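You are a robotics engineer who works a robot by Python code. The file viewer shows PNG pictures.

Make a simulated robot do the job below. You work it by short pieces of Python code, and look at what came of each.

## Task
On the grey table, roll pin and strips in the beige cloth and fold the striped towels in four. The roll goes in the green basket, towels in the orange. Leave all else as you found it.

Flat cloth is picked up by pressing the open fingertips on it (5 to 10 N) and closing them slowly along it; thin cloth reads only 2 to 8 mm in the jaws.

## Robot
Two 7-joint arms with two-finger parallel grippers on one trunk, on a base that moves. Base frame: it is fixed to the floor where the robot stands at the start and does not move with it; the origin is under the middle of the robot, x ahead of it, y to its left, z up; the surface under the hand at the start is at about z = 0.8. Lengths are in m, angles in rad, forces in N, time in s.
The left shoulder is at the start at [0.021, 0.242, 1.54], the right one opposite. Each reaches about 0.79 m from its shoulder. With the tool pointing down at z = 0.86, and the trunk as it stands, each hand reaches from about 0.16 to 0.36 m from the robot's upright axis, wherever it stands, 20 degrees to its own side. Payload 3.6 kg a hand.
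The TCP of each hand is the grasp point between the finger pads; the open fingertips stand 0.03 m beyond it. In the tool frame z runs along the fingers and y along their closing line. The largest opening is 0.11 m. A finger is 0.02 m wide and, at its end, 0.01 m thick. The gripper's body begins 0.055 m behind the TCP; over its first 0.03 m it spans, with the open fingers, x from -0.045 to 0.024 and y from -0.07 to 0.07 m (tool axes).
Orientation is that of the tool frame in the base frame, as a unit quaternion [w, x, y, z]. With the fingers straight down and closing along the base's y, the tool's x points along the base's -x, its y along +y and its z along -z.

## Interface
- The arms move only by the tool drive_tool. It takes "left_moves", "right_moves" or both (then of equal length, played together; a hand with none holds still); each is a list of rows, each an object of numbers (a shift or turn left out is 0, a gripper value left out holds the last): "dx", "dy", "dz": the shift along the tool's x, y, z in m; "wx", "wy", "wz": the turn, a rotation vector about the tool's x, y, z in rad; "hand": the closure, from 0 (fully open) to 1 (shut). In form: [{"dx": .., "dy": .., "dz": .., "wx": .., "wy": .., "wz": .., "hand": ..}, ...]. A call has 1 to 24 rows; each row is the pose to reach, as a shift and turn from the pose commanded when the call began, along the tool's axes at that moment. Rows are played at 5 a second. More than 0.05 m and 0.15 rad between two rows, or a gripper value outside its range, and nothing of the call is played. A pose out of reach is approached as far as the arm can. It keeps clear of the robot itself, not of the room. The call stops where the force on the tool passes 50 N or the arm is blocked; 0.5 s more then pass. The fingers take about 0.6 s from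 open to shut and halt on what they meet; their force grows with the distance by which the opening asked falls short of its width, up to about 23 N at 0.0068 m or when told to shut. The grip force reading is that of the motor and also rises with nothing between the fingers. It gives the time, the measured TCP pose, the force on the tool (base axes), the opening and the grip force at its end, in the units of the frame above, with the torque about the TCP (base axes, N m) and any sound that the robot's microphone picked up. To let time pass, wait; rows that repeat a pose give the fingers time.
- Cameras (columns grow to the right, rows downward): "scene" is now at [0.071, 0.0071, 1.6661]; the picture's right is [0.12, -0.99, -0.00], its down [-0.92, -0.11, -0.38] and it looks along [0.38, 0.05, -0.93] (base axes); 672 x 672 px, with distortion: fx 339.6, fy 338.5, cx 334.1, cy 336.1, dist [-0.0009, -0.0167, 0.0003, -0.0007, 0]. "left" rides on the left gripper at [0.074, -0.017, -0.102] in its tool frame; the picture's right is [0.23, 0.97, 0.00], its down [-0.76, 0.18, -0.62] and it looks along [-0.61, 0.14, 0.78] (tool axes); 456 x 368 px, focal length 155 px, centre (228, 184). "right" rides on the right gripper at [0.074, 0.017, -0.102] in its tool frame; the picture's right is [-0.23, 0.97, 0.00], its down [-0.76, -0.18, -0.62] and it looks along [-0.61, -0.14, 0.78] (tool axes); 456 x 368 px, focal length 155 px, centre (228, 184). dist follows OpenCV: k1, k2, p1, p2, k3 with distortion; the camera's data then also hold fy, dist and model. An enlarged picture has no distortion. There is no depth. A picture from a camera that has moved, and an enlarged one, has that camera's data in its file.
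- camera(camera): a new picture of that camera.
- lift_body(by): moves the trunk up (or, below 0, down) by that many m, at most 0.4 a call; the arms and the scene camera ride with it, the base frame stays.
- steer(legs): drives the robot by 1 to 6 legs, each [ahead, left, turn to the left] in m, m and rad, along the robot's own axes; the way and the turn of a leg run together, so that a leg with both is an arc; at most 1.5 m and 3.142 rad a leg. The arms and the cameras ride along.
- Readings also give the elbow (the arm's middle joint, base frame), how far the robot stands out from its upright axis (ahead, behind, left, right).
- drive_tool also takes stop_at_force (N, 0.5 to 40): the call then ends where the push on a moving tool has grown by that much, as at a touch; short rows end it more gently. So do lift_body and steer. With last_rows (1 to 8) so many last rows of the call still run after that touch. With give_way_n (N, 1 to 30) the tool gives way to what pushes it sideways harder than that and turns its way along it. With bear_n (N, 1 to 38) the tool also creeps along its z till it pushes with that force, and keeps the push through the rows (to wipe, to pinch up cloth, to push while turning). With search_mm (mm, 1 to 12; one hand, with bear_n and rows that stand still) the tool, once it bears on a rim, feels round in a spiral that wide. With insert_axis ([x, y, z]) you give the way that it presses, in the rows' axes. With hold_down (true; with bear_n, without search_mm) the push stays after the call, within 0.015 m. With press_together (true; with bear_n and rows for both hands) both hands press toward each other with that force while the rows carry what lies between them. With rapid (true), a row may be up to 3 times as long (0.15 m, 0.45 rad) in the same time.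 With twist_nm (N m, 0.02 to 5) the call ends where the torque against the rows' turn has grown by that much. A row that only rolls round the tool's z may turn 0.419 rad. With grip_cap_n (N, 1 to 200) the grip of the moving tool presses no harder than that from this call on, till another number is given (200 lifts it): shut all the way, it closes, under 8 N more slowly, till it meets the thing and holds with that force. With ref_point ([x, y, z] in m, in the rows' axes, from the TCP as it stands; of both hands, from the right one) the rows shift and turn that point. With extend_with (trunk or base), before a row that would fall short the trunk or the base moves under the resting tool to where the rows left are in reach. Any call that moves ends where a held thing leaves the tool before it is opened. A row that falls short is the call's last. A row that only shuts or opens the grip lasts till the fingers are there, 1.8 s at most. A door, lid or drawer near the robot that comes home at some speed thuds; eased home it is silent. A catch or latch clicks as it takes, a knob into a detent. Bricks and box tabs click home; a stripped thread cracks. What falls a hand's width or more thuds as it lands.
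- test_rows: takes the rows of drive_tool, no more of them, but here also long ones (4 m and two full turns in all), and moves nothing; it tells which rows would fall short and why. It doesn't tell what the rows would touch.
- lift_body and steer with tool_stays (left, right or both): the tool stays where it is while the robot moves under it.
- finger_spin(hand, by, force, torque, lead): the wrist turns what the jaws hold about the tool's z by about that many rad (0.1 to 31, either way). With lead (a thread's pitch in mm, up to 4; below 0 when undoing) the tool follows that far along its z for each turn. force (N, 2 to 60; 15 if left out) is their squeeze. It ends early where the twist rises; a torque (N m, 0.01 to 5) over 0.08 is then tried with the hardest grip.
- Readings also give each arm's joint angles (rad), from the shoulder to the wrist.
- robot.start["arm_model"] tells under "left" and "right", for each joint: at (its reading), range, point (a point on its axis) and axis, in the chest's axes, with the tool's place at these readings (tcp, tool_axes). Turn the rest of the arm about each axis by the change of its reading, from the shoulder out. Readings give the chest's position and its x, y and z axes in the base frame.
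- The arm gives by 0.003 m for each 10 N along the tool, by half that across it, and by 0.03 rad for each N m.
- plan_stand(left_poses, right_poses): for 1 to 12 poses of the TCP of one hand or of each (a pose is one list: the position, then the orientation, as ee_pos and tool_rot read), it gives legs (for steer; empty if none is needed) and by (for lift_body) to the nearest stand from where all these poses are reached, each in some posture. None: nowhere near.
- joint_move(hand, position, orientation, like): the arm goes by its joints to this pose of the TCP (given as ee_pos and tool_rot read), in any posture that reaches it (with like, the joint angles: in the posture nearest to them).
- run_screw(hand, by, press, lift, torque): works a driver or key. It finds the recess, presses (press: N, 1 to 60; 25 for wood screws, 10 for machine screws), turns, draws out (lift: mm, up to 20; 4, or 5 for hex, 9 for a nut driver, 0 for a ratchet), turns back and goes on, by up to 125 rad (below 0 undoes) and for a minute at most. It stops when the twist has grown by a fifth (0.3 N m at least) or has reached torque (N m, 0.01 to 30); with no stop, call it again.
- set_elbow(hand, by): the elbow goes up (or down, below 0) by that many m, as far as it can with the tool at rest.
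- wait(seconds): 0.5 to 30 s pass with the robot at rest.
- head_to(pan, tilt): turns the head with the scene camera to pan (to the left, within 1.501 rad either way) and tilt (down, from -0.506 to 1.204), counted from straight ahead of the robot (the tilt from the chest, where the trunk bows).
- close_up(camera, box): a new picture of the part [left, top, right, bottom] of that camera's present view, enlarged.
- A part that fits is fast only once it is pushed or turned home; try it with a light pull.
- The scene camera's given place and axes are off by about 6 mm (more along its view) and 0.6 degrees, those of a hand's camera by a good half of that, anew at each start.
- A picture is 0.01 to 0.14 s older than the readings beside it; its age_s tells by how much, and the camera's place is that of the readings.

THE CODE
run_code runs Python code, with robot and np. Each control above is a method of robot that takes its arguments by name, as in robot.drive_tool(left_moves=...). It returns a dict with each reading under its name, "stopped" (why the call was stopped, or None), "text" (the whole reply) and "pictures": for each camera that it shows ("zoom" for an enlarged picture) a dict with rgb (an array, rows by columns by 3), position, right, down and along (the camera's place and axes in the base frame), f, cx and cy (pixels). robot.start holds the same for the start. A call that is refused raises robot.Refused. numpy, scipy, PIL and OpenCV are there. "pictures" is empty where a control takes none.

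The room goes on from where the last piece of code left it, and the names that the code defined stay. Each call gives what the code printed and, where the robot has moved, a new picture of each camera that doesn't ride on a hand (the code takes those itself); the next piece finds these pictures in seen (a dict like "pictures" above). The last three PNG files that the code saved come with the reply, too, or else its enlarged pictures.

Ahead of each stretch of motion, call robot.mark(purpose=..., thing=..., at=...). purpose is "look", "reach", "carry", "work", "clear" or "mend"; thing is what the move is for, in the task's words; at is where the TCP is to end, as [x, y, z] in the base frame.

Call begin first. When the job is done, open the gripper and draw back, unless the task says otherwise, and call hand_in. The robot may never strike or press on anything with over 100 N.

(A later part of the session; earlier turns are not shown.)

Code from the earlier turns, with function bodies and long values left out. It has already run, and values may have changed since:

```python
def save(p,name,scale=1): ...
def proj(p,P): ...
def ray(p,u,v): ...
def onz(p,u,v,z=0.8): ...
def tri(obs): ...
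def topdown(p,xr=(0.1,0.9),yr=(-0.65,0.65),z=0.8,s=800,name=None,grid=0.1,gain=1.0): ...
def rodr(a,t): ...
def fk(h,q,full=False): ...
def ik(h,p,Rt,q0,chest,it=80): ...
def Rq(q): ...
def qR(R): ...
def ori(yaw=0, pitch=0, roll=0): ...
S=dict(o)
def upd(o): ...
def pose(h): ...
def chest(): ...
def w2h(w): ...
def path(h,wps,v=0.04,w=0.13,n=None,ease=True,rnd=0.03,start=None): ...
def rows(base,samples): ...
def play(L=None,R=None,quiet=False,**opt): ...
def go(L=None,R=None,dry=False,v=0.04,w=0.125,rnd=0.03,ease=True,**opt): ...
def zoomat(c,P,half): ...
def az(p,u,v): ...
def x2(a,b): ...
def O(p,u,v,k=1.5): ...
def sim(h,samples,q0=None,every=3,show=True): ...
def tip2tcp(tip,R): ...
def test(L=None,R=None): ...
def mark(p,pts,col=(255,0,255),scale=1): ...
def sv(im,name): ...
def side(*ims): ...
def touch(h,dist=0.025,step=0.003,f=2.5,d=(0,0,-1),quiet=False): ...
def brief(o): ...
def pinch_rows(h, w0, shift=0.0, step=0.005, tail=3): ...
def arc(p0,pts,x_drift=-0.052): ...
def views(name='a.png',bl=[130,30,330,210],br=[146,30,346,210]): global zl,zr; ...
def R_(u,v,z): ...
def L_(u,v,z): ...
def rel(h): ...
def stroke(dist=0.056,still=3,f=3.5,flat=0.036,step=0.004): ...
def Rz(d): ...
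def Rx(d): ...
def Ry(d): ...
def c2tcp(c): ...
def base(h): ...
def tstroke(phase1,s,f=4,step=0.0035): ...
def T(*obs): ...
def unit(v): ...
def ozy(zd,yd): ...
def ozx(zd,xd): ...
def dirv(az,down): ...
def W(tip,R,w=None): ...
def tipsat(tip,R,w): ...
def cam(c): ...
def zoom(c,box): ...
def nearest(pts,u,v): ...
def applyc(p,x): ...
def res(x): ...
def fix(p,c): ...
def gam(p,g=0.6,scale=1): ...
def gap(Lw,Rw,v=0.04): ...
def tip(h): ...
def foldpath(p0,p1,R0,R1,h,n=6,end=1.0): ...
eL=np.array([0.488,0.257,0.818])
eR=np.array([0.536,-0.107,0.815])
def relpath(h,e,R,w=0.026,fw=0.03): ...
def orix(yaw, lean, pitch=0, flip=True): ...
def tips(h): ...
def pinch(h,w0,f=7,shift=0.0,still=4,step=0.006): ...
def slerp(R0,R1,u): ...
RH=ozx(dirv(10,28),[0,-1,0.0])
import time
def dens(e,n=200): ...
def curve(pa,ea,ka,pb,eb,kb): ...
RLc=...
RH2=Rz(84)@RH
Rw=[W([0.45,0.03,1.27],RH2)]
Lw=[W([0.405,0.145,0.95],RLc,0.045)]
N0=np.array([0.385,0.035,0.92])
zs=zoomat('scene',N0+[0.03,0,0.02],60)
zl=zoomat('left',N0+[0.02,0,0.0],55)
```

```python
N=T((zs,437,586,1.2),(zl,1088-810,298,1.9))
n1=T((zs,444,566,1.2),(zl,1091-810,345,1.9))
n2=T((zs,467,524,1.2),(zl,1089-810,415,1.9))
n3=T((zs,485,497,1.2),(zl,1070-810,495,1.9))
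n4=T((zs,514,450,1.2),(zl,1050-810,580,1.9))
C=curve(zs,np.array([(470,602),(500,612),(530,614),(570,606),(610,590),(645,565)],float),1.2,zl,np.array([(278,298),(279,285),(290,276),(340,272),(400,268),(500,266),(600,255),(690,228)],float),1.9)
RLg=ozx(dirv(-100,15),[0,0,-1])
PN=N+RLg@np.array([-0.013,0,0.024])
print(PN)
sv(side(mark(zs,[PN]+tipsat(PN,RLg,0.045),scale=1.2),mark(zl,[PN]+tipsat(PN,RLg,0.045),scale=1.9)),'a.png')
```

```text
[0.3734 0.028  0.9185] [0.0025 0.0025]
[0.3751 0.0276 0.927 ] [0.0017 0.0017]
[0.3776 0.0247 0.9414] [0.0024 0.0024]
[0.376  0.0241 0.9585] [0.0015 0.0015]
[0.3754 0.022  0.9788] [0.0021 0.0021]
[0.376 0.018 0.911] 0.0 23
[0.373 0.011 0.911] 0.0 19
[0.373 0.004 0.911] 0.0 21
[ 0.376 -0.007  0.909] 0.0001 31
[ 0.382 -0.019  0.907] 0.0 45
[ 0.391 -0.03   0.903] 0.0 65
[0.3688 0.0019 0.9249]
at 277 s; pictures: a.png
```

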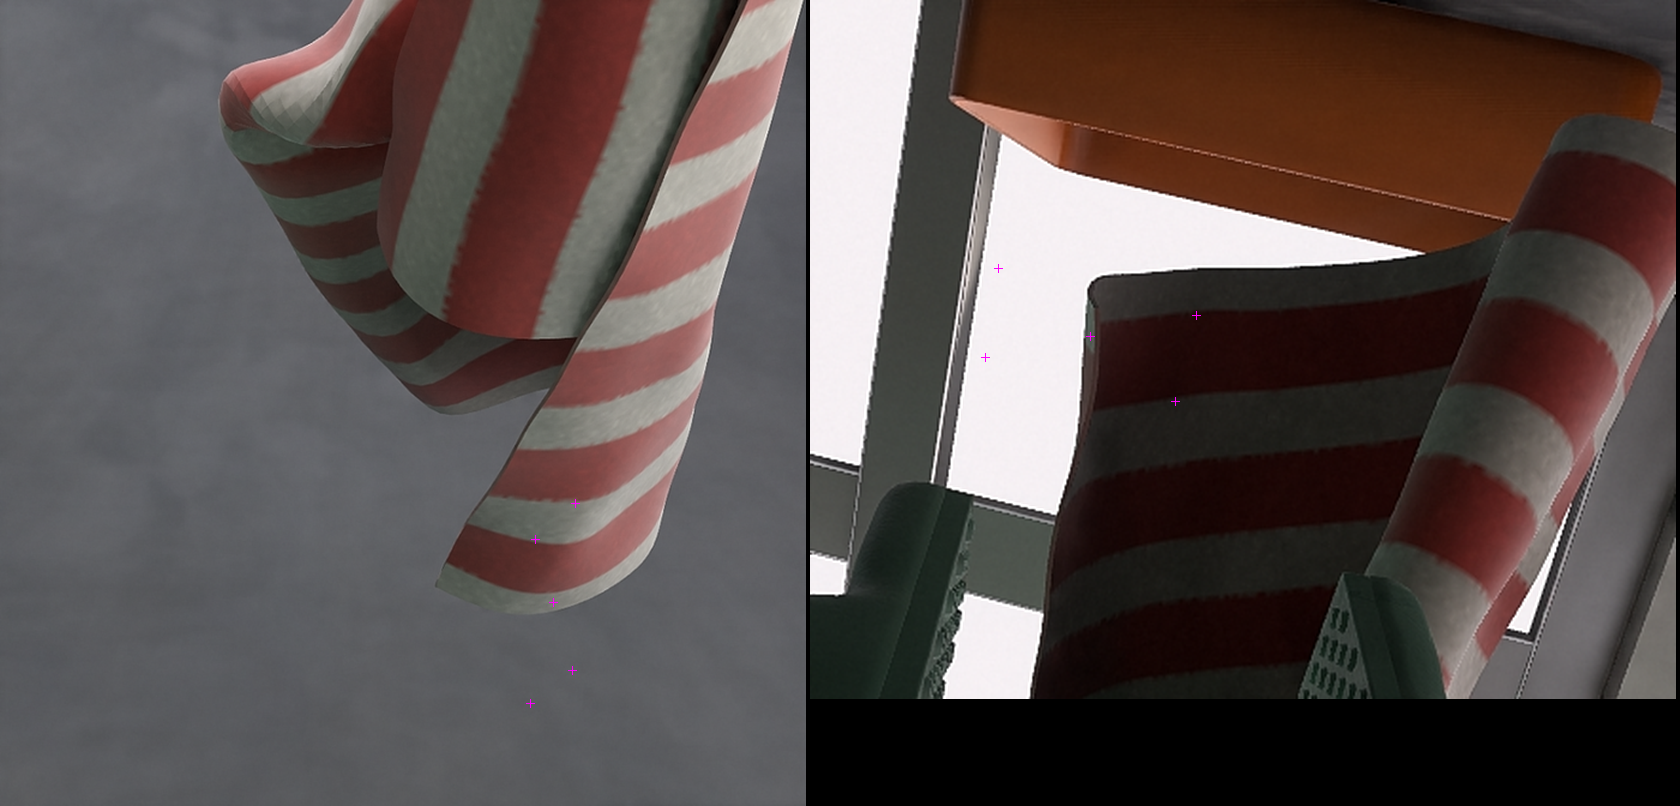

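```python
RLg=ozx(dirv(-92,15),[0,0,-1])
PN=N+RLg@np.array([-0.012,0,0.024])+np.array([0.001,0,0])
Lw=[W(PN-0.06*RLg[:,2],RLg,0.042),W(PN,RLg,0.042)]
t=go(L=Lw,dry=True)
robot.mark(purpose='reach',thing='red striped towel (second corner)',at=Lw[-1][0].tolist())
if 'every row' in t: go(L=Lw,v=0.03)
zs=zoomat('scene',N0+[0.03,0,0.02],60);zl=zoomat('left',PN,55)
sv(side(gam(zs,0.6,1.2),gam(zl,0.5,1.9)),'a.png')
```

```text
5 rows
TEST: every row is in reach
t=278.7 stop=None
 l p=[0.3739, 0.0304, 0.9311] F=[0.2, 0.3, -0.1] w=0.0416 gf=0.0 q=[1.15, 0.23, -1.84, 1.43, -0.16, 0.38, 0.96] el=[0.29, 0.46, 1.11]
 r p=[0.4513, 0.0039, 1.2841] F=[-1.4, -2.1, -1.2] w=0.0019 gf=23.2 q=[1.61, 1.05, -1.17, 1.76, 2.82, -1.4, -1.95] el=[0.25, -0.33, 1.27]
 !! stops so far: 1
at 279 s; pictures: scene, a.png
```

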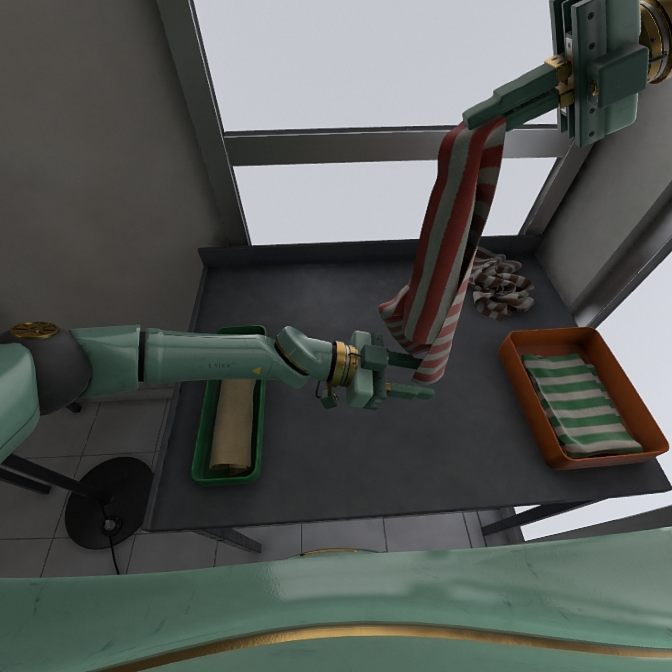

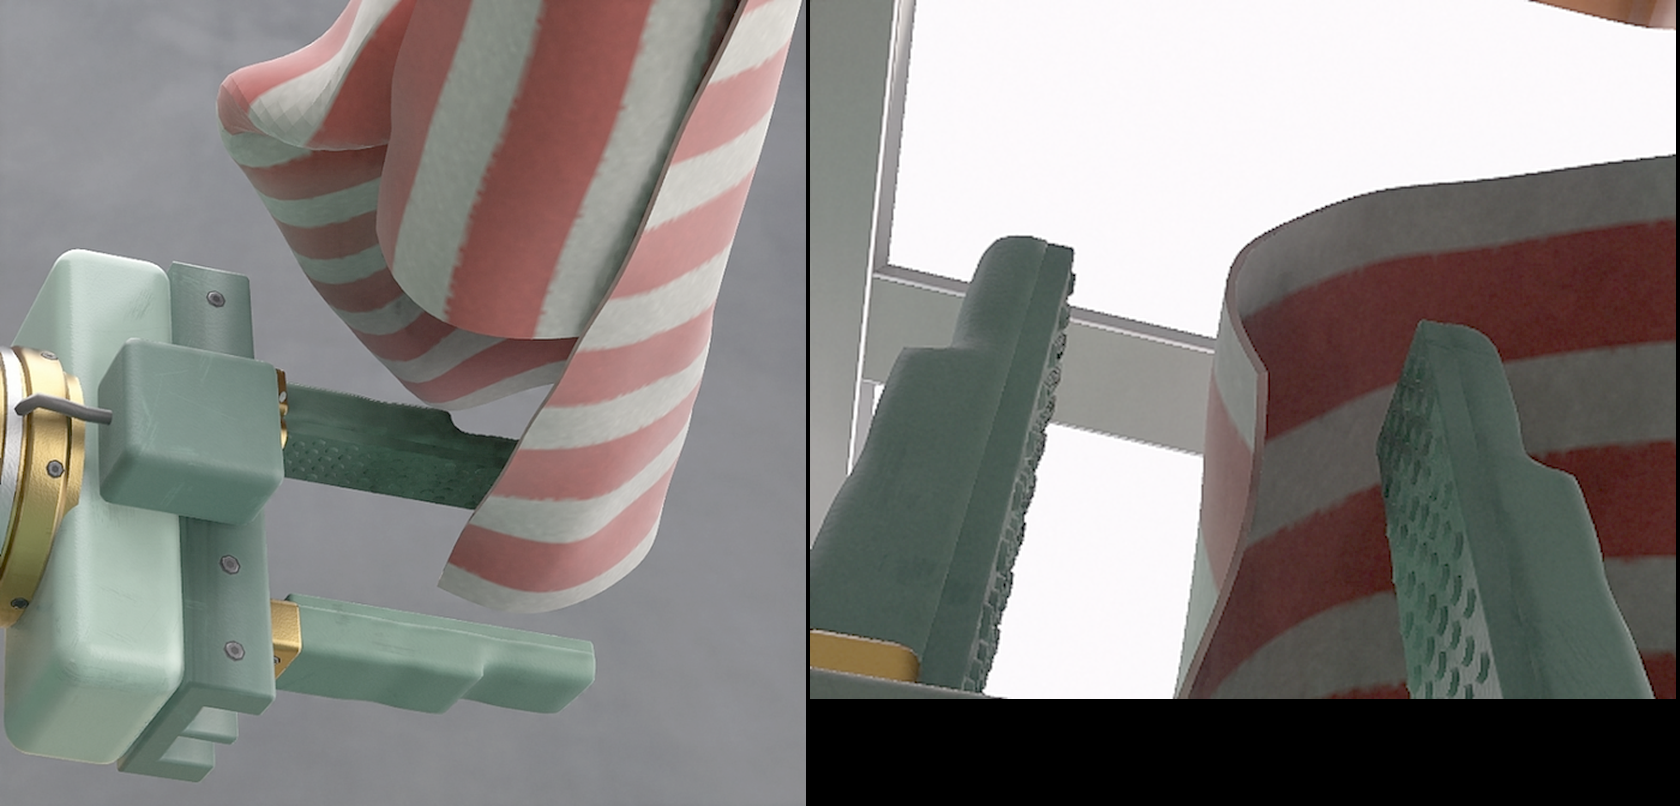

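```python
p,R=pose('left')
robot.mark(purpose='reach',thing='red striped towel (second corner)',at=p.tolist())
play(L=pinch_rows('left',0.042,step=0.012,tail=2),grip_cap_n=200)
def RR(pitch,out,yaw=3): return Rz(yaw)@Ry(-pitch)@Rx(-out)@ori(90)
def RL(pitch,out=0,yaw=3): return Rz(yaw)@Ry(-pitch)@Rx(out)@ori(-90)
print(np.round(RR(45,30),2),np.round(RL(45),2))
def exits(a,b): return np.round([np.linalg.norm((p+R@eL)-(q+Q@eR)) for (p,R,_),(q,Q,_) in zip(a,b)],3)
eL=np.array([-0.01,0,0.006]);eR=np.array([-0.01,0,-0.003])
def both(Lw,Rw,v=0.04,w=0.125,st=(None,None)):
    n=max(len(path('left',Lw,v,w,start=st[0])),len(path('right',Rw,v,w,start=st[1])));return path('left',Lw,v,w,n,start=st[0]),path('right',Rw,v,w,n,start=st[1])
RLs=RL(45);RRs=RR(45,28)
Lw=[W([0.45,0.14,0.99],slerp(RLg,RLs,0.5)),W([0.575,0.228,1.075],RLs)]
Rw=[W([0.54,-0.07,1.195],slerp(RH2,RRs,0.5)),W([0.594,-0.147,1.075],RRs)]
a,b=both(Lw,Rw);print(len(a),exits(a,b));test(a[:24],b[:24])
sim('right',b);sim('left',a);
zs=zoomat('scene',N0+[0.03,0,0.02],60);zl=zoomat('left',PN,55)
sv(side(gam(zs,0.6,1.2),gam(zl,0.5,1.9)),'a.png')
```

```text
t=280.6 stop=None
 l p=[0.3743, 0.0299, 0.9307] F=[-0.3, -0.3, 0.5] w=0.0019 gf=23.3 q=[1.15, 0.23, -1.84, 1.42, -0.16, 0.38, 0.96] el=[0.29, 0.46, 1.11]
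 r p=[0.4513, 0.0039, 1.284] F=[-1.2, -2.1, -1.1] w=0.0019 gf=23.1 q=[1.61, 1.05, -1.17, 1.76, 2.82, -1.4, -1.95] el=[0.25, -0.33, 1.27]
 !! stops so far: 1
[[-0.31 -0.71  0.64]
 [-0.88 -0.04 -0.47]
 [ 0.35 -0.71 -0.61]] [[-0.05  0.71  0.71]
 [ 1.    0.04  0.04]
 [-0.    0.71 -0.71]]
19 [0.347 0.336 0.324 0.315 0.308 0.304 0.302 0.304 0.306 0.304 0.3   0.298
 0.299 0.303 0.31  0.319 0.328 0.336 0.341]
TEST: every row is in reach
r 0 [ 0.456 -0.002  1.28 ] el [ 0.24 -0.34  1.27] q [ 1.62  1.07 -1.18  1.78  2.76 -1.36 -1.93] err 0.0000
r 3 [ 0.478 -0.03   1.257] el [ 0.22 -0.36  1.27] q [ 1.65  1.18 -1.24  1.9   2.44 -1.17 -1.72] err 0.0000
r 6 [ 0.503 -0.06   1.233] el [ 0.2  -0.36  1.28] q [ 1.7   1.24 -1.34  2.    2.02 -1.07 -1.34] err 0.0000
r 9 [ 0.526 -0.087  1.204] el [ 0.21 -0.36  1.28] q [ 1.72  1.22 -1.43  2.07  1.6  -1.14 -0.84] err 0.0000
r 12 [ 0.545 -0.105  1.161] el [ 0.23 -0.35  1.27] q [ 1.69  1.13 -1.53  2.09  1.29 -1.4  -0.32] err 0.0000
r 15 [ 0.563 -0.123  1.119] el [ 0.27 -0.32  1.26] q [ 1.64  0.97 -1.62  2.    1.2  -1.73  0.11] err 0.0000
r 18 [ 0.575 -0.134  1.094] el [ 0.29 -0.29  1.25] q [ 1.6   0.86 -1.67  1.88  1.23 -1.92  0.35] err 0.0000
l 0 [0.378 0.038 0.936] el [0.29 0.46 1.12] q [ 1.2   0.25 -1.87  1.48 -0.15  0.31  1.01] err 0.0000
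l 3 [0.399 0.08  0.962] el [0.31 0.49 1.2 ] q [ 1.48  0.32 -2.06  1.7  -0.05  0.01  1.2 ] err 0.0000
l 6 [0.422 0.125 0.99 ] el [0.32 0.48 1.29] q [ 1.81  0.29 -2.28  1.87  0.12 -0.23  1.33] err 0.0000
l 9 [0.449 0.164 1.019] el [0.31 0.45 1.38] q [ 2.09  0.17 -2.47  1.94  0.32 -0.36  1.39] err 0.0000
l 12 [0.489 0.188 1.049] el [0.3  0.41 1.42] q [ 2.24  0.06 -2.51  1.9   0.81 -0.47  1.06] err 0.0000
l 15 [0.529 0.212 1.078] el [0.29 0.39 1.43] q [ 2.29 -0.   -2.51  1.8   1.2  -0.66  0.77] err 0.0000
l 18 [0.554 0.227 1.096] el [0.28 0.37 1.44] q [ 2.31 -0.07 -2.54  1.72  1.35 -0.77  0.69] err 0.0003
at 281 s; pictures: scene, a.png
```

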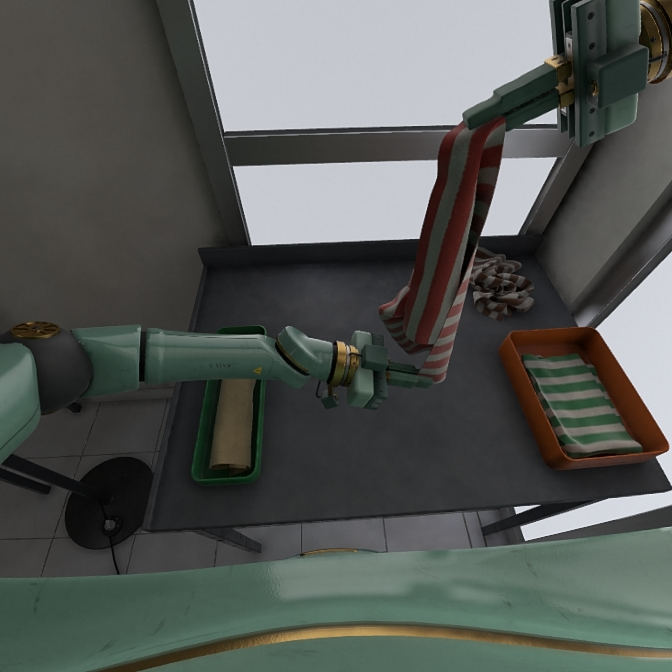

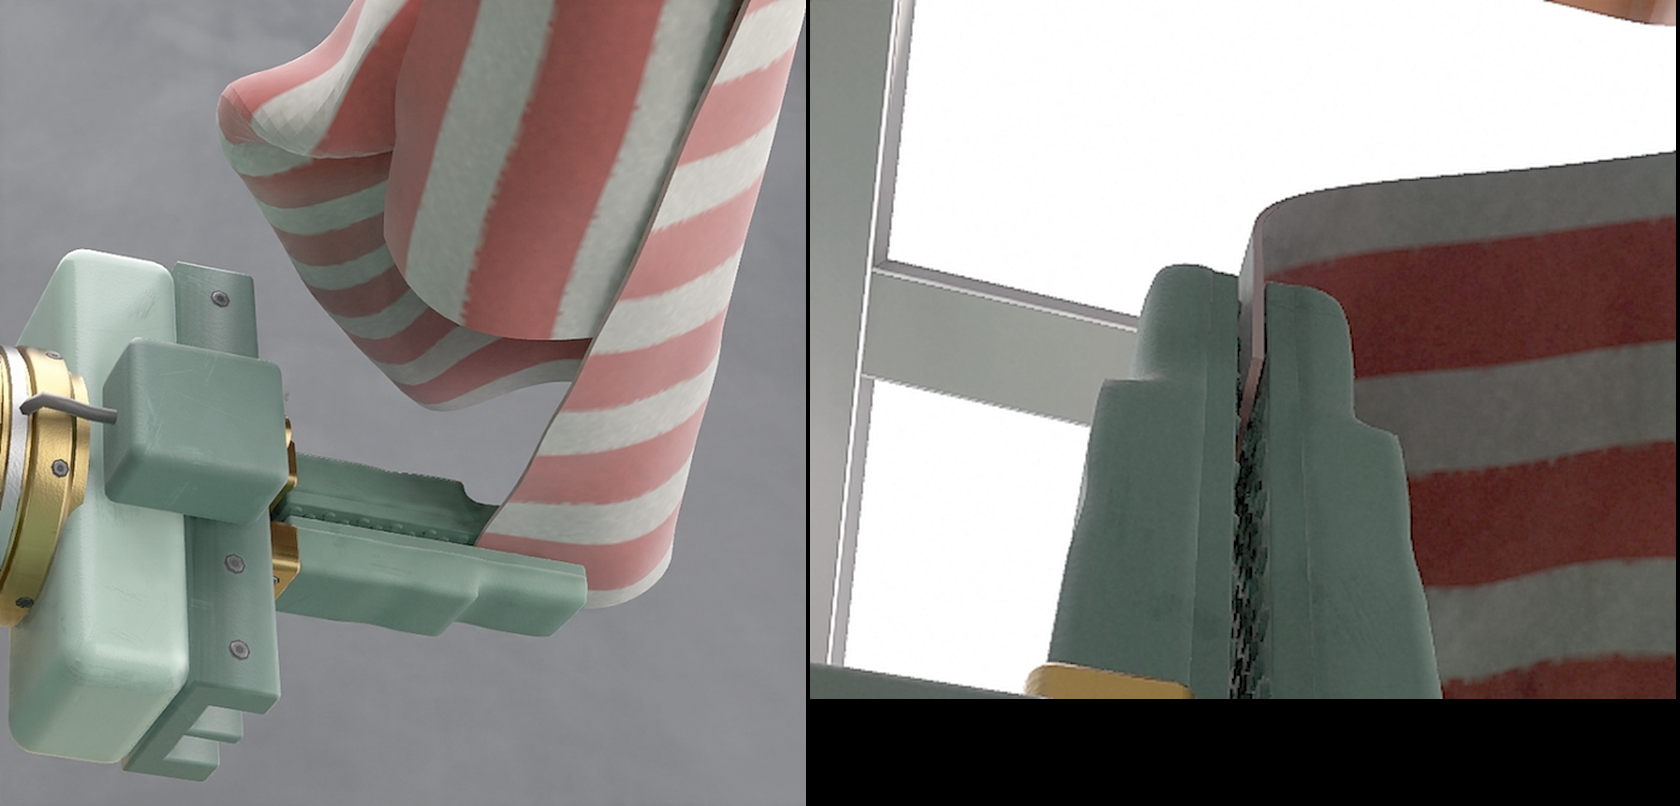

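```python
RLm=ozx(dirv(-35,20),[0,0.25,-1])
Lw=[W([0.46,0.10,0.965],RLm),W([0.575,0.228,1.075],RLs)]
Rw=[W([0.54,-0.06,1.20],slerp(RH2,RRs,0.5)),W([0.594,-0.147,1.075],RRs)]
a,b=both(Lw,Rw);print(len(a),exits(a,b));test(a[:24],b[:24])
ql,_=sim('left',a);qr,_=sim('right',b,show=False)
def laywp(xn=0.27,yl=0.226,yr=-0.149,out=28):
    Lw=[W([0.545,yl+0.002,1.035],RL(42)),W([xn+0.105,yl-0.006,0.92],RL(26)),W([xn,yl-0.012,0.825],RL(10))]
    Rw=[W([0.564,yr+0.002,1.035],RR(42,out)),W([xn+0.124,yr-0.006,0.92],RR(26,out)),W([xn+0.019,yr-0.012,0.827],RR(10,out))]
    return Lw,Rw
L2,R2=laywp()
a2,b2=both(L2,R2,st=(a[-1],b[-1]));print(exits(a2,b2))
ql,_=sim('left',a2,ql);qr,_=sim('right',b2,qr)
L3=foldpath(np.array([0.27,0.214,0.825]),np.array([0.485,0.225,0.817]),RL(10),RL(-11),0.085);R3=foldpath(np.array([0.289,-0.161,0.827]),np.array([0.504,-0.15,0.819]),RR(10,28),RR(-11,28),0.085)
a3,b3=both(L3,R3,st=(a2[-1],b2[-1]))
sim('left',a3,ql);sim('right',b3,qr);
print(S.get('chest'),chest()[0])
```

```text
20 [0.349 0.34  0.331 0.323 0.316 0.31  0.306 0.304 0.302 0.295 0.288 0.284
 0.283 0.285 0.291 0.301 0.313 0.324 0.334 0.341]
TEST: every row is in reach
l 0 [0.378 0.036 0.934] el [0.28 0.46 1.11] q [ 1.14  0.26 -1.82  1.48 -0.14  0.28  0.98] err 0.0000
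l 3 [0.4   0.065 0.949] el [0.26 0.5  1.09] q [ 1.05  0.38 -1.69  1.72 -0.04 -0.22  1.08] err 0.0000
l 6 [0.423 0.098 0.966] el [0.23 0.51 1.06] q [ 0.91  0.42 -1.54  1.88 -0.01 -0.74  1.19] err 0.0000
l 9 [0.452 0.13  0.991] el [0.24 0.51 1.08] q [ 0.96  0.41 -1.48  1.95  0.22 -1.12  1.14] err 0.0000
l 12 [0.487 0.163 1.027] el [0.29 0.51 1.14] q [ 1.23  0.42 -1.53  1.95  0.68 -1.33  0.88] err 0.0000
l 15 [0.522 0.196 1.063] el [0.31 0.51 1.2 ] q [ 1.45  0.39 -1.57  1.85  1.02 -1.51  0.63] err 0.0000
l 18 [0.549 0.223 1.091] el [0.32 0.49 1.24] q [ 1.58  0.35 -1.6   1.74  1.21 -1.65  0.43] err 0.0000
l 19 [0.554 0.227 1.096] el [0.32 0.49 1.25] q [ 1.6   0.34 -1.61  1.72  1.23 -1.67  0.4 ] err 0.0002
[0.341 0.341 0.341 0.341 0.341 0.341 0.341 0.341 0.341 0.341 0.341]
l 0 [0.539 0.227 1.077] el [0.32 0.49 1.24] q [ 1.57  0.35 -1.63  1.76  1.23 -1.68  0.44] err 0.0000
l 3 [0.451 0.223 1.007] el [0.31 0.5  1.21] q [ 1.47  0.38 -1.72  1.97  1.28 -1.8   0.67] err 0.0000
l 6 [0.357 0.219 0.941] el [0.3  0.5  1.17] q [ 1.35  0.36 -1.82  2.11  1.3  -1.86  0.86] err 0.0000
l 9 [0.278 0.214 0.867] el [0.28 0.49 1.12] q [ 1.18  0.34 -1.9   2.08  1.27 -1.77  0.86] err 0.0000
l 10 [0.265 0.214 0.855] el [0.28 0.49 1.11] q [ 1.15  0.34 -1.92  2.07  1.26 -1.74  0.85] err 0.0000
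r 0 [ 0.56  -0.134  1.074] el [ 0.29 -0.29  1.25] q [ 1.59  0.87 -1.71  1.91  1.23 -1.93  0.39] err 0.0000
r 3 [ 0.471 -0.137  1.004] el [ 0.27 -0.31  1.22] q [ 1.48  0.95 -1.8   2.13  1.28 -2.04  0.57] err 0.0000
r 6 [ 0.377 -0.142  0.939] el [ 0.25 -0.32  1.2 ] q [ 1.35  0.99 -1.92  2.28  1.28 -2.11  0.74] err 0.0000
r 9 [ 0.297 -0.146  0.865] el [ 0.24 -0.32  1.16] q [ 1.19  0.96 -2.02  2.25  1.25 -2.03  0.74] err 0.0000
r 10 [ 0.284 -0.147  0.853] el [ 0.24 -0.31  1.16] q [ 1.16  0.95 -2.03  2.23  1.25 -2.01  0.73] err 0.0000
l 0 [0.283 0.215 0.871] el [0.28 0.49 1.12] q [ 1.2   0.35 -1.87  2.06  1.35 -1.72  0.79] err 0.0000
l 3 [0.368 0.219 0.928] el [0.3  0.5  1.17] q [ 1.36  0.36 -1.71  1.82  1.74 -1.69  0.44] err 0.0000
l 6 [0.454 0.223 0.881] el [0.31 0.44 1.15] q [ 1.27  0.19 -1.62  1.22  1.88 -1.67 -0.03] err 0.0001
l 8 [0.491 0.225 0.846] el [0.31 0.39 1.13] q [ 1.22  0.   -1.57  0.74  1.9  -1.66 -0.33] err 0.0001
r 0 [ 0.301 -0.146  0.869] el [ 0.25 -0.31  1.17] q [ 1.22  0.95 -2.    2.23  1.34 -2.02  0.67] err 0.0000
r 3 [ 0.386 -0.142  0.926] el [ 0.28 -0.3   1.21] q [ 1.42  0.89 -1.88  2.02  1.73 -2.05  0.37] err 0.0000
r 6 [ 0.472 -0.138  0.88 ] el [ 0.31 -0.24  1.17] q [ 1.33  0.65 -1.78  1.44  1.77 -1.95 -0.04] err 0.0000
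r 8 [ 0.508 -0.136  0.845] el [ 0.33 -0.19  1.15] q [ 1.25  0.48 -1.74  1.06  1.74 -1.87 -0.29] err 0.0000
None [0.0187 0.152  1.2669]
at 281 s; pictures: scene
```

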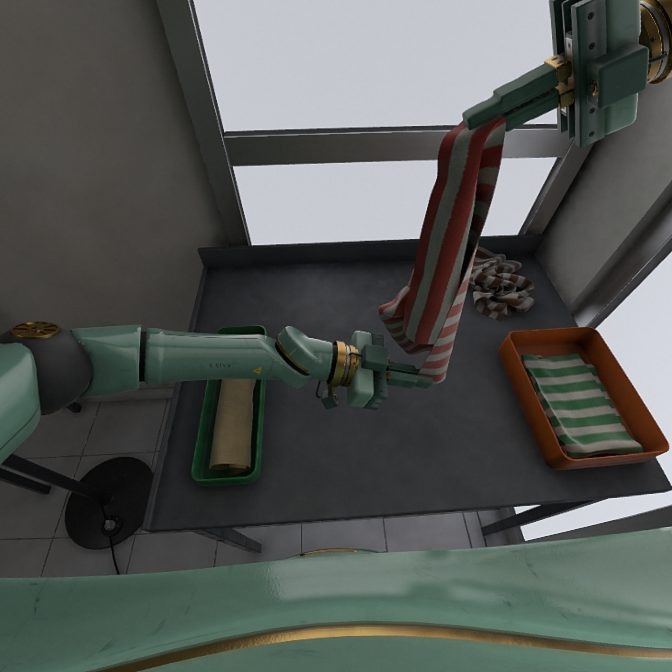

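```python
Lw=[W([0.45,0.11,0.995],RLm),W([0.575,0.228,1.075],RLs)]
Rw=[W([0.54,-0.07,1.215],slerp(RH2,RRs,0.5)),W([0.594,-0.147,1.075],RRs)]
a,b=both(Lw,Rw);print(len(a),exits(a,b))
t=test(a[:24],b[:24])
robot.mark(purpose='work',thing='red striped towel',at=Lw[-1][0].tolist())
if 'every row' in t: play(a,b)
time.sleep(2)
zs=zoomat('scene',[0.58,0.04,0.97],135)
sv(gam(zs,0.7,1.6),'a.png')
l=cam('left');r=cam('right');sv(side(gam(l,0.7,1.6),gam(r,0.7,1.6)),'b.png')
```

```text
20 [0.348 0.338 0.328 0.319 0.312 0.307 0.304 0.303 0.303 0.301 0.295 0.291
 0.29  0.293 0.298 0.306 0.316 0.326 0.335 0.341]
TEST: every row is in reach
t=285.4 stop=None
 l p=[0.5538, 0.2278, 1.0958] F=[-0.1, -0.2, -0.1] w=0.0019 gf=23.3 q=[1.64, 0.34, -1.66, 1.72, 1.25, -1.63, 0.42] el=[0.32, 0.49, 1.26]
 r p=[0.5748, -0.1346, 1.0941] F=[-0.5, -1.1, 0.6] w=0.0019 gf=22.9 q=[1.62, 0.86, -1.69, 1.87, 1.23, -1.92, 0.34] el=[0.29, -0.29, 1.25]
 !! stops so far: 1
at 289 s; pictures: scene, a.png, b.png
```

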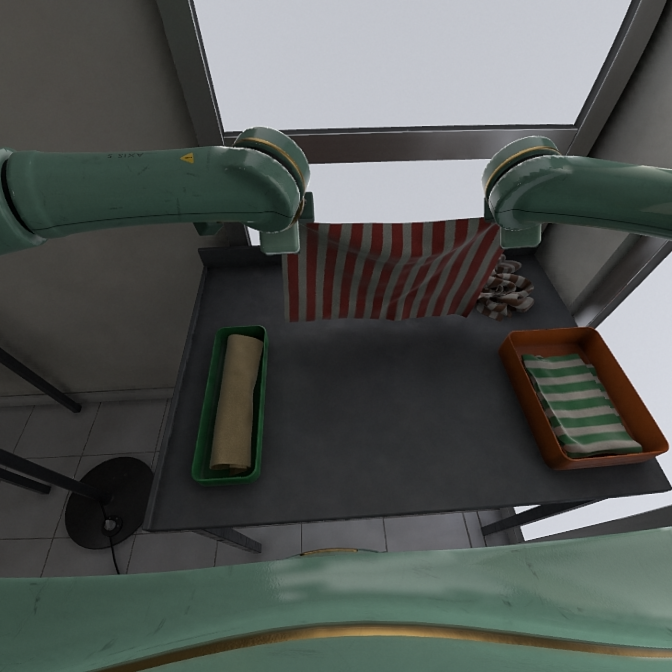

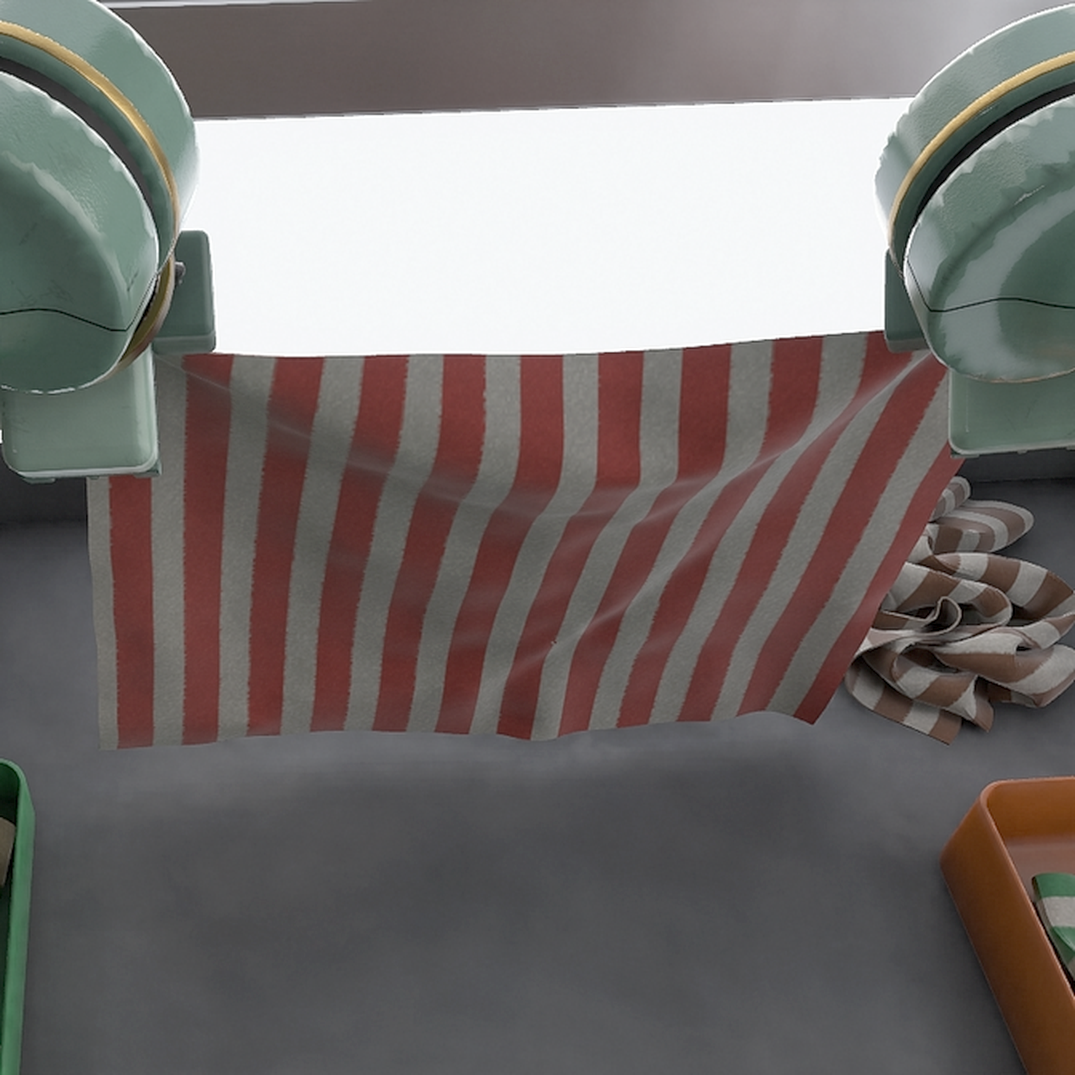

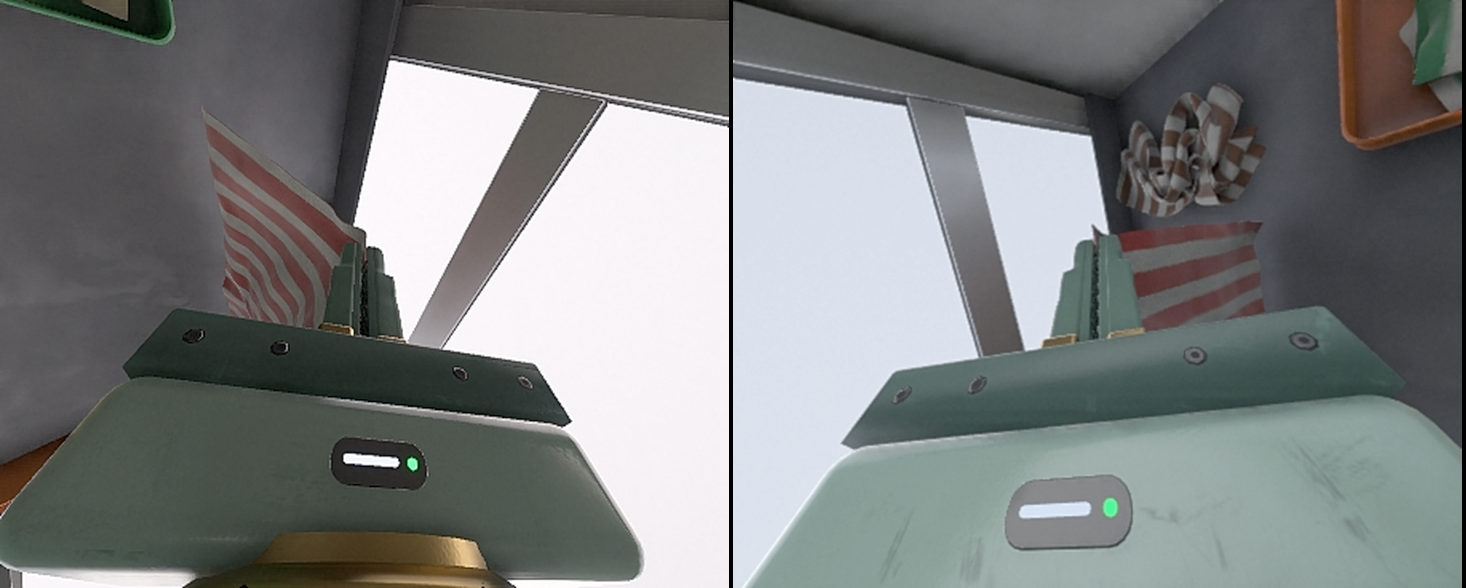

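```python
time.sleep(2)
zs=zoomat('scene',[0.58,0.04,0.97],135);zl=zoom('left',[100,40,260,169]);zr=zoom('right',[210,90,370,219])
sv(gam(zs,0.7,1.6),'a.png');sv(side(gam(zl,0.7,1.6),gam(zr,0.7,1.6)),'b.png')
```

```text
at 289 s; pictures: a.png, b.png
```

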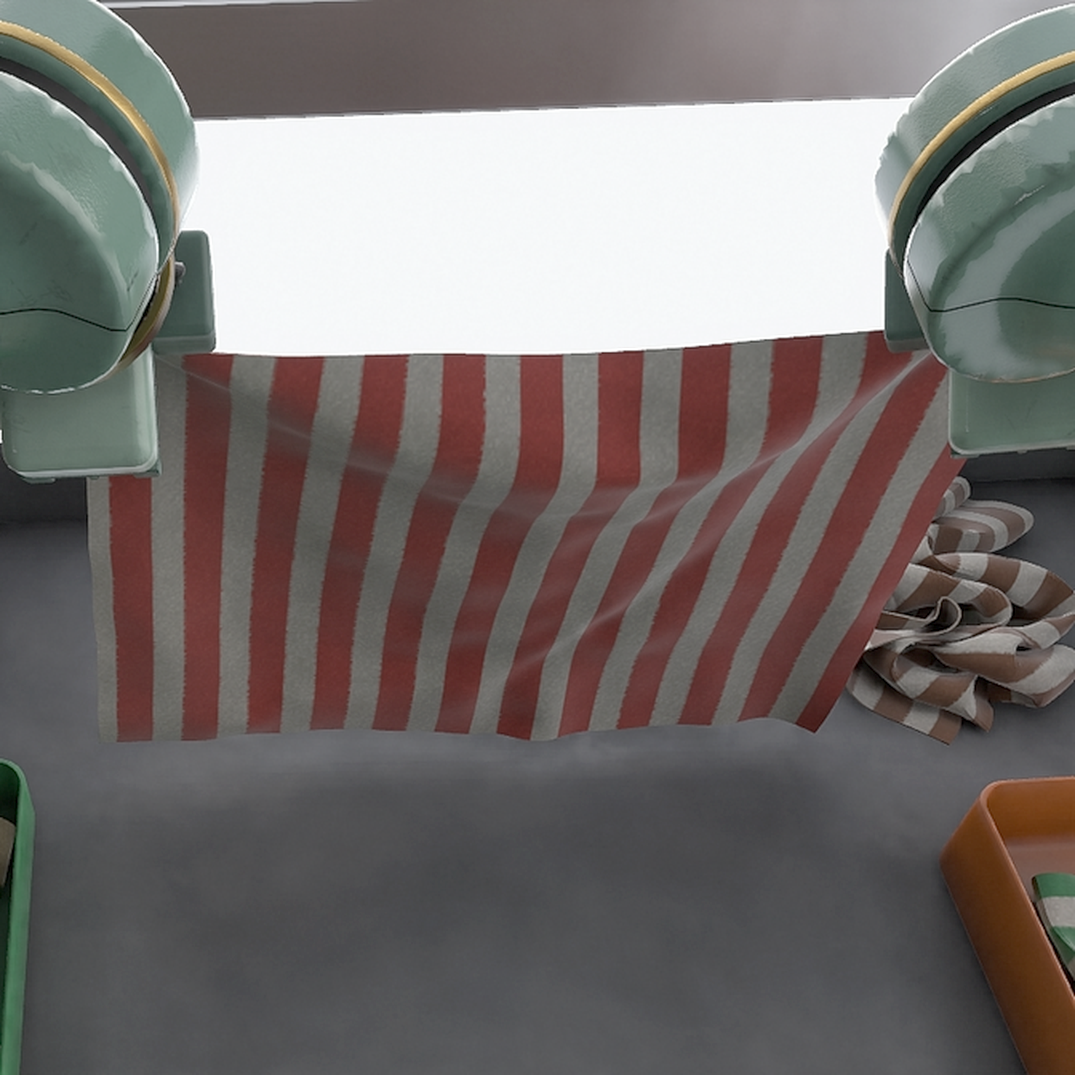

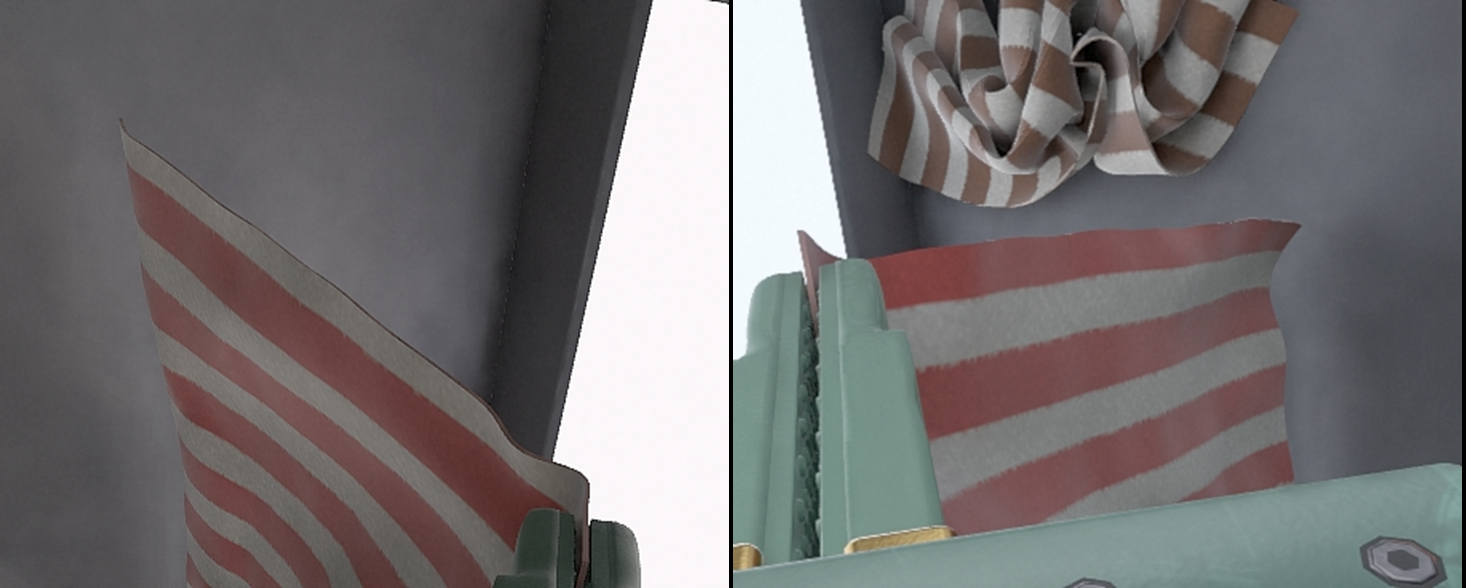

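```python
BL=T((zs,103,741,1.6),(zl,121,118,1.6));BR=T((zs,816,733,1.6),(zr,1301-733,224,1.6));print(np.linalg.norm(BL-BR))
Bc=T((zs,948,743,1.6),(zr,1298-733,10,1.6))
s=cam('scene');sv(topdown(s,(0.15,0.85),(-0.45,0.45),z=0.85,s=1200,gain=1.4),'a.png')
L2,R2=laywp(xn=0.275)
a2,b2=both(L2,R2);print(exits(a2,b2));test(a2,b2)
```

```text
[0.5793 0.2588 0.8161] [0.0002 0.0002]
[ 0.5842 -0.1426  0.8223] [0.0004 0.0004]
0.4014877777671307
[ 0.5898 -0.2264  0.8062] [0.0018 0.0018]
[0.342 0.341 0.341 0.341 0.341 0.341 0.341 0.341 0.341 0.341 0.341]
TEST: every row is in reach
at 289 s; pictures: scene, a.png
```

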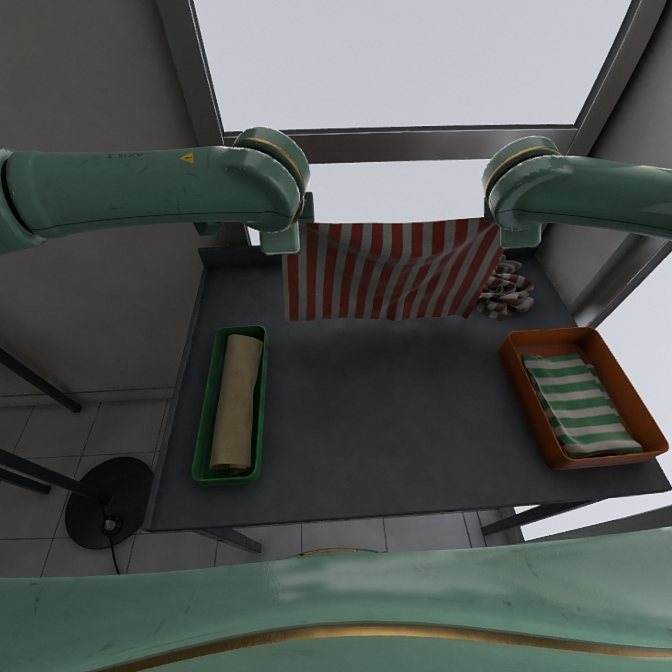

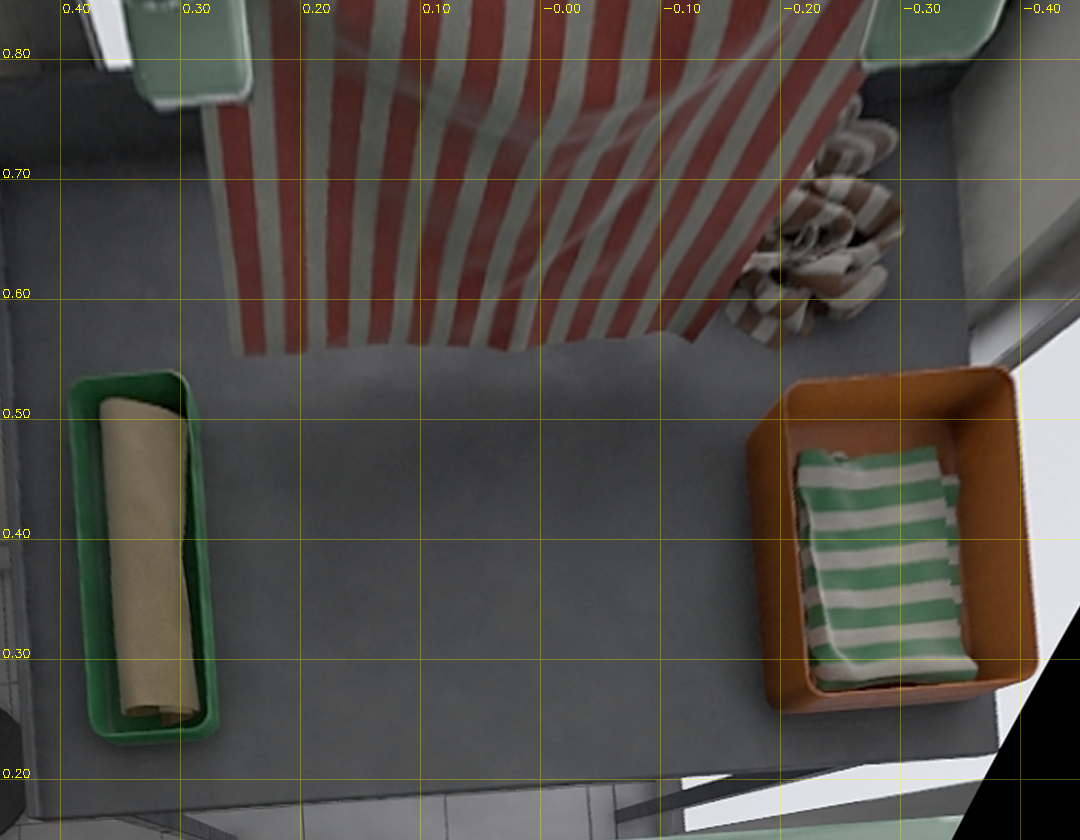

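```python
L2,R2=laywp(xn=0.258)
a2,b2=both(L2,R2,v=0.033);t=test(a2,b2)
robot.mark(purpose='work',thing='red striped towel',at=L2[-1][0].tolist())
if 'every row' in t: play(a2,b2)
s=cam('scene');zs=zoomat('scene',[0.40,0.04,0.8],150)
sv(topdown(zs,(0.18,0.65),(-0.25,0.33),z=0.802,s=1800,gain=1.4,grid=0.05),'a.png')
l=cam('left');r=cam('right');sv(side(gam(l,0.7,1.6),gam(r,0.7,1.6)),'b.png')
```

```text
TEST: every row is in reach
t=292.4 stop=None
 l p=[0.2529, 0.2154, 0.8531] F=[0.1, -0.5, 0.4] w=0.0019 gf=23.2 q=[1.18, 0.32, -1.98, 2.1, 1.25, -1.72, 0.91] el=[0.28, 0.49, 1.12]
 r p=[0.2724, -0.1463, 0.8521] F=[-0.1, 0.1, 0.5] w=0.0019 gf=22.6 q=[1.15, 0.95, -2.06, 2.26, 1.23, -2.02, 0.77] el=[0.24, -0.31, 1.16]
 !! stops so far: 1
at 292 s; pictures: scene, a.png, b.png
```

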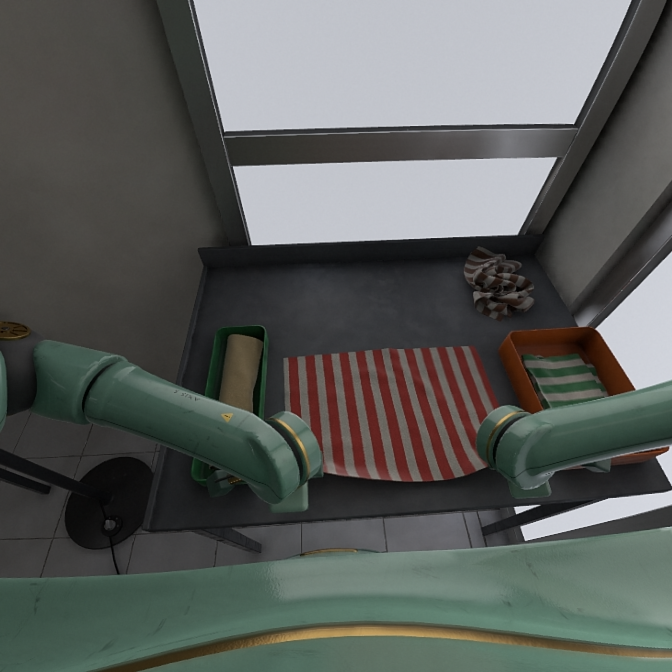

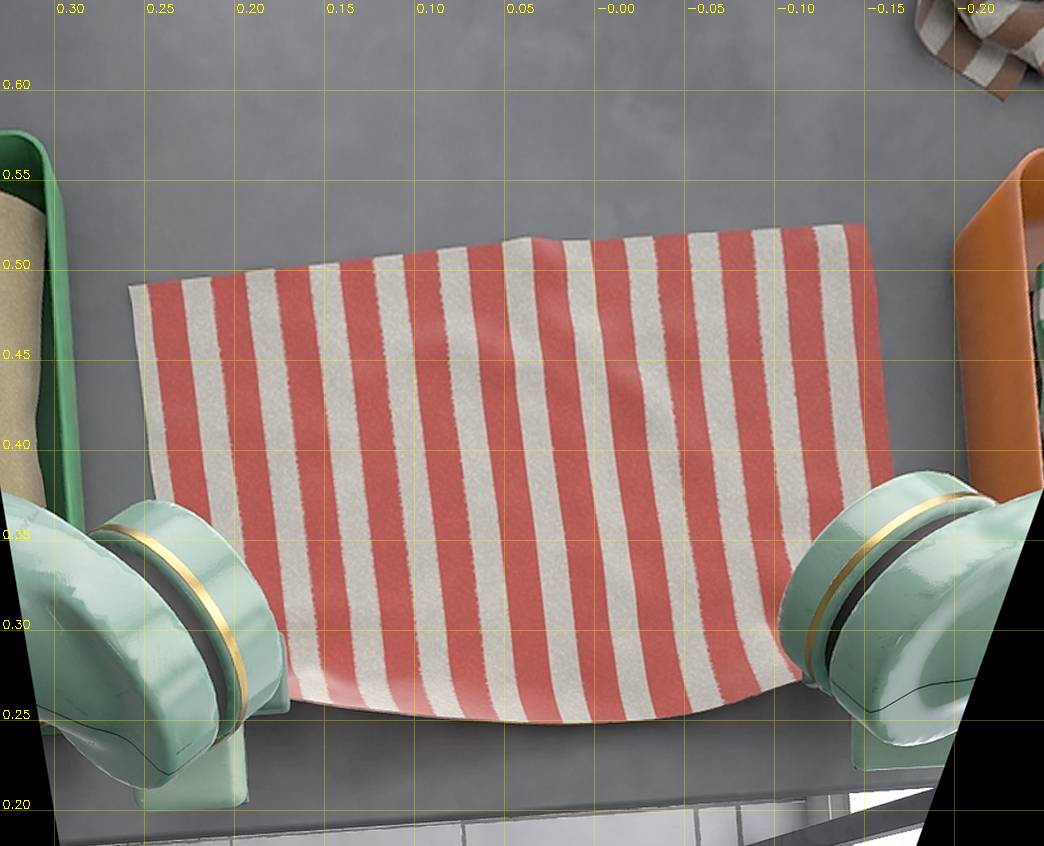

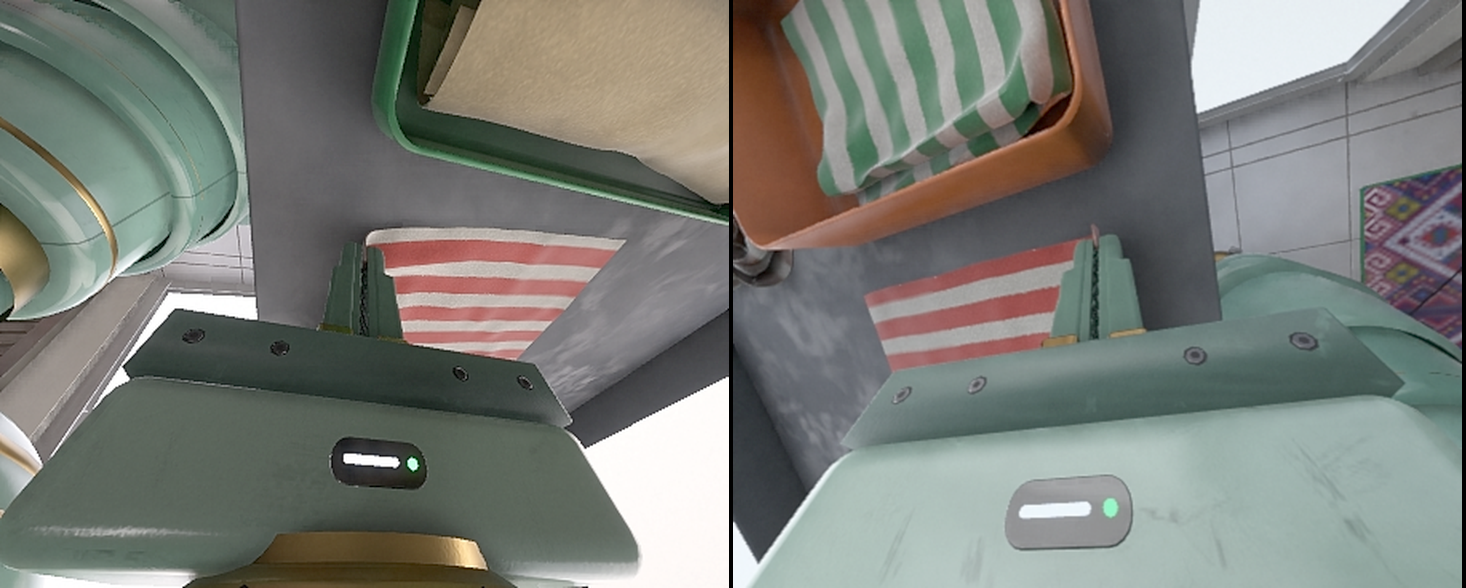

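```python
print(onz(l,626/1.6,240/1.6,0.802),onz(r,(864-733)/1.6,296/1.6,0.802))
FL=np.array([0.491,0.259,0.802]);FR=np.array([0.525,-0.150,0.802])
print(T((zs,*proj(zs,FL),1),(l,626,240,1.6)),T((zs,*proj(zs,FR),1),(r,864-733,296,1.6)))
v_=unit(FL-FR);u_=np.array([v_[1],-v_[0],0]);yw=np.degrees(np.arctan2(u_[1],u_[0]));print(yw)
EL=FL-0.018*u_-0.0155*v_;EL[2]=0.817
ER=FR-0.014*u_+0.0195*v_;ER[2]=0.819
L3=foldpath(tip('left'),EL,pose('left')[1],RL(-12,0,yw),0.09);R3=foldpath(tip('right'),ER,pose('right')[1],RR(-12,28,yw),0.09)
a3,b3=both(L3,R3,v=0.03);print(EL,ER,exits(a3,b3));test(a3,b3)
```

```text
[0.4842 0.2592 0.802 ] [ 0.5371 -0.1513  0.802 ]
[0.4936 0.259  0.7972] [0.0009 0.0009]
[ 0.5233 -0.1499  0.8076] [0.0027 0.0027]
[0.4936 0.259  0.7972] [ 0.5233 -0.1499  0.8076]
4.752048048732839
[0.4743 0.2421 0.817 ] [ 0.5094 -0.1317  0.819 ] [0.342 0.342 0.342 0.342 0.342 0.341 0.341 0.341 0.341 0.341 0.341 0.341]
TEST: every row is in reach
at 292 s; pictures: scene
```

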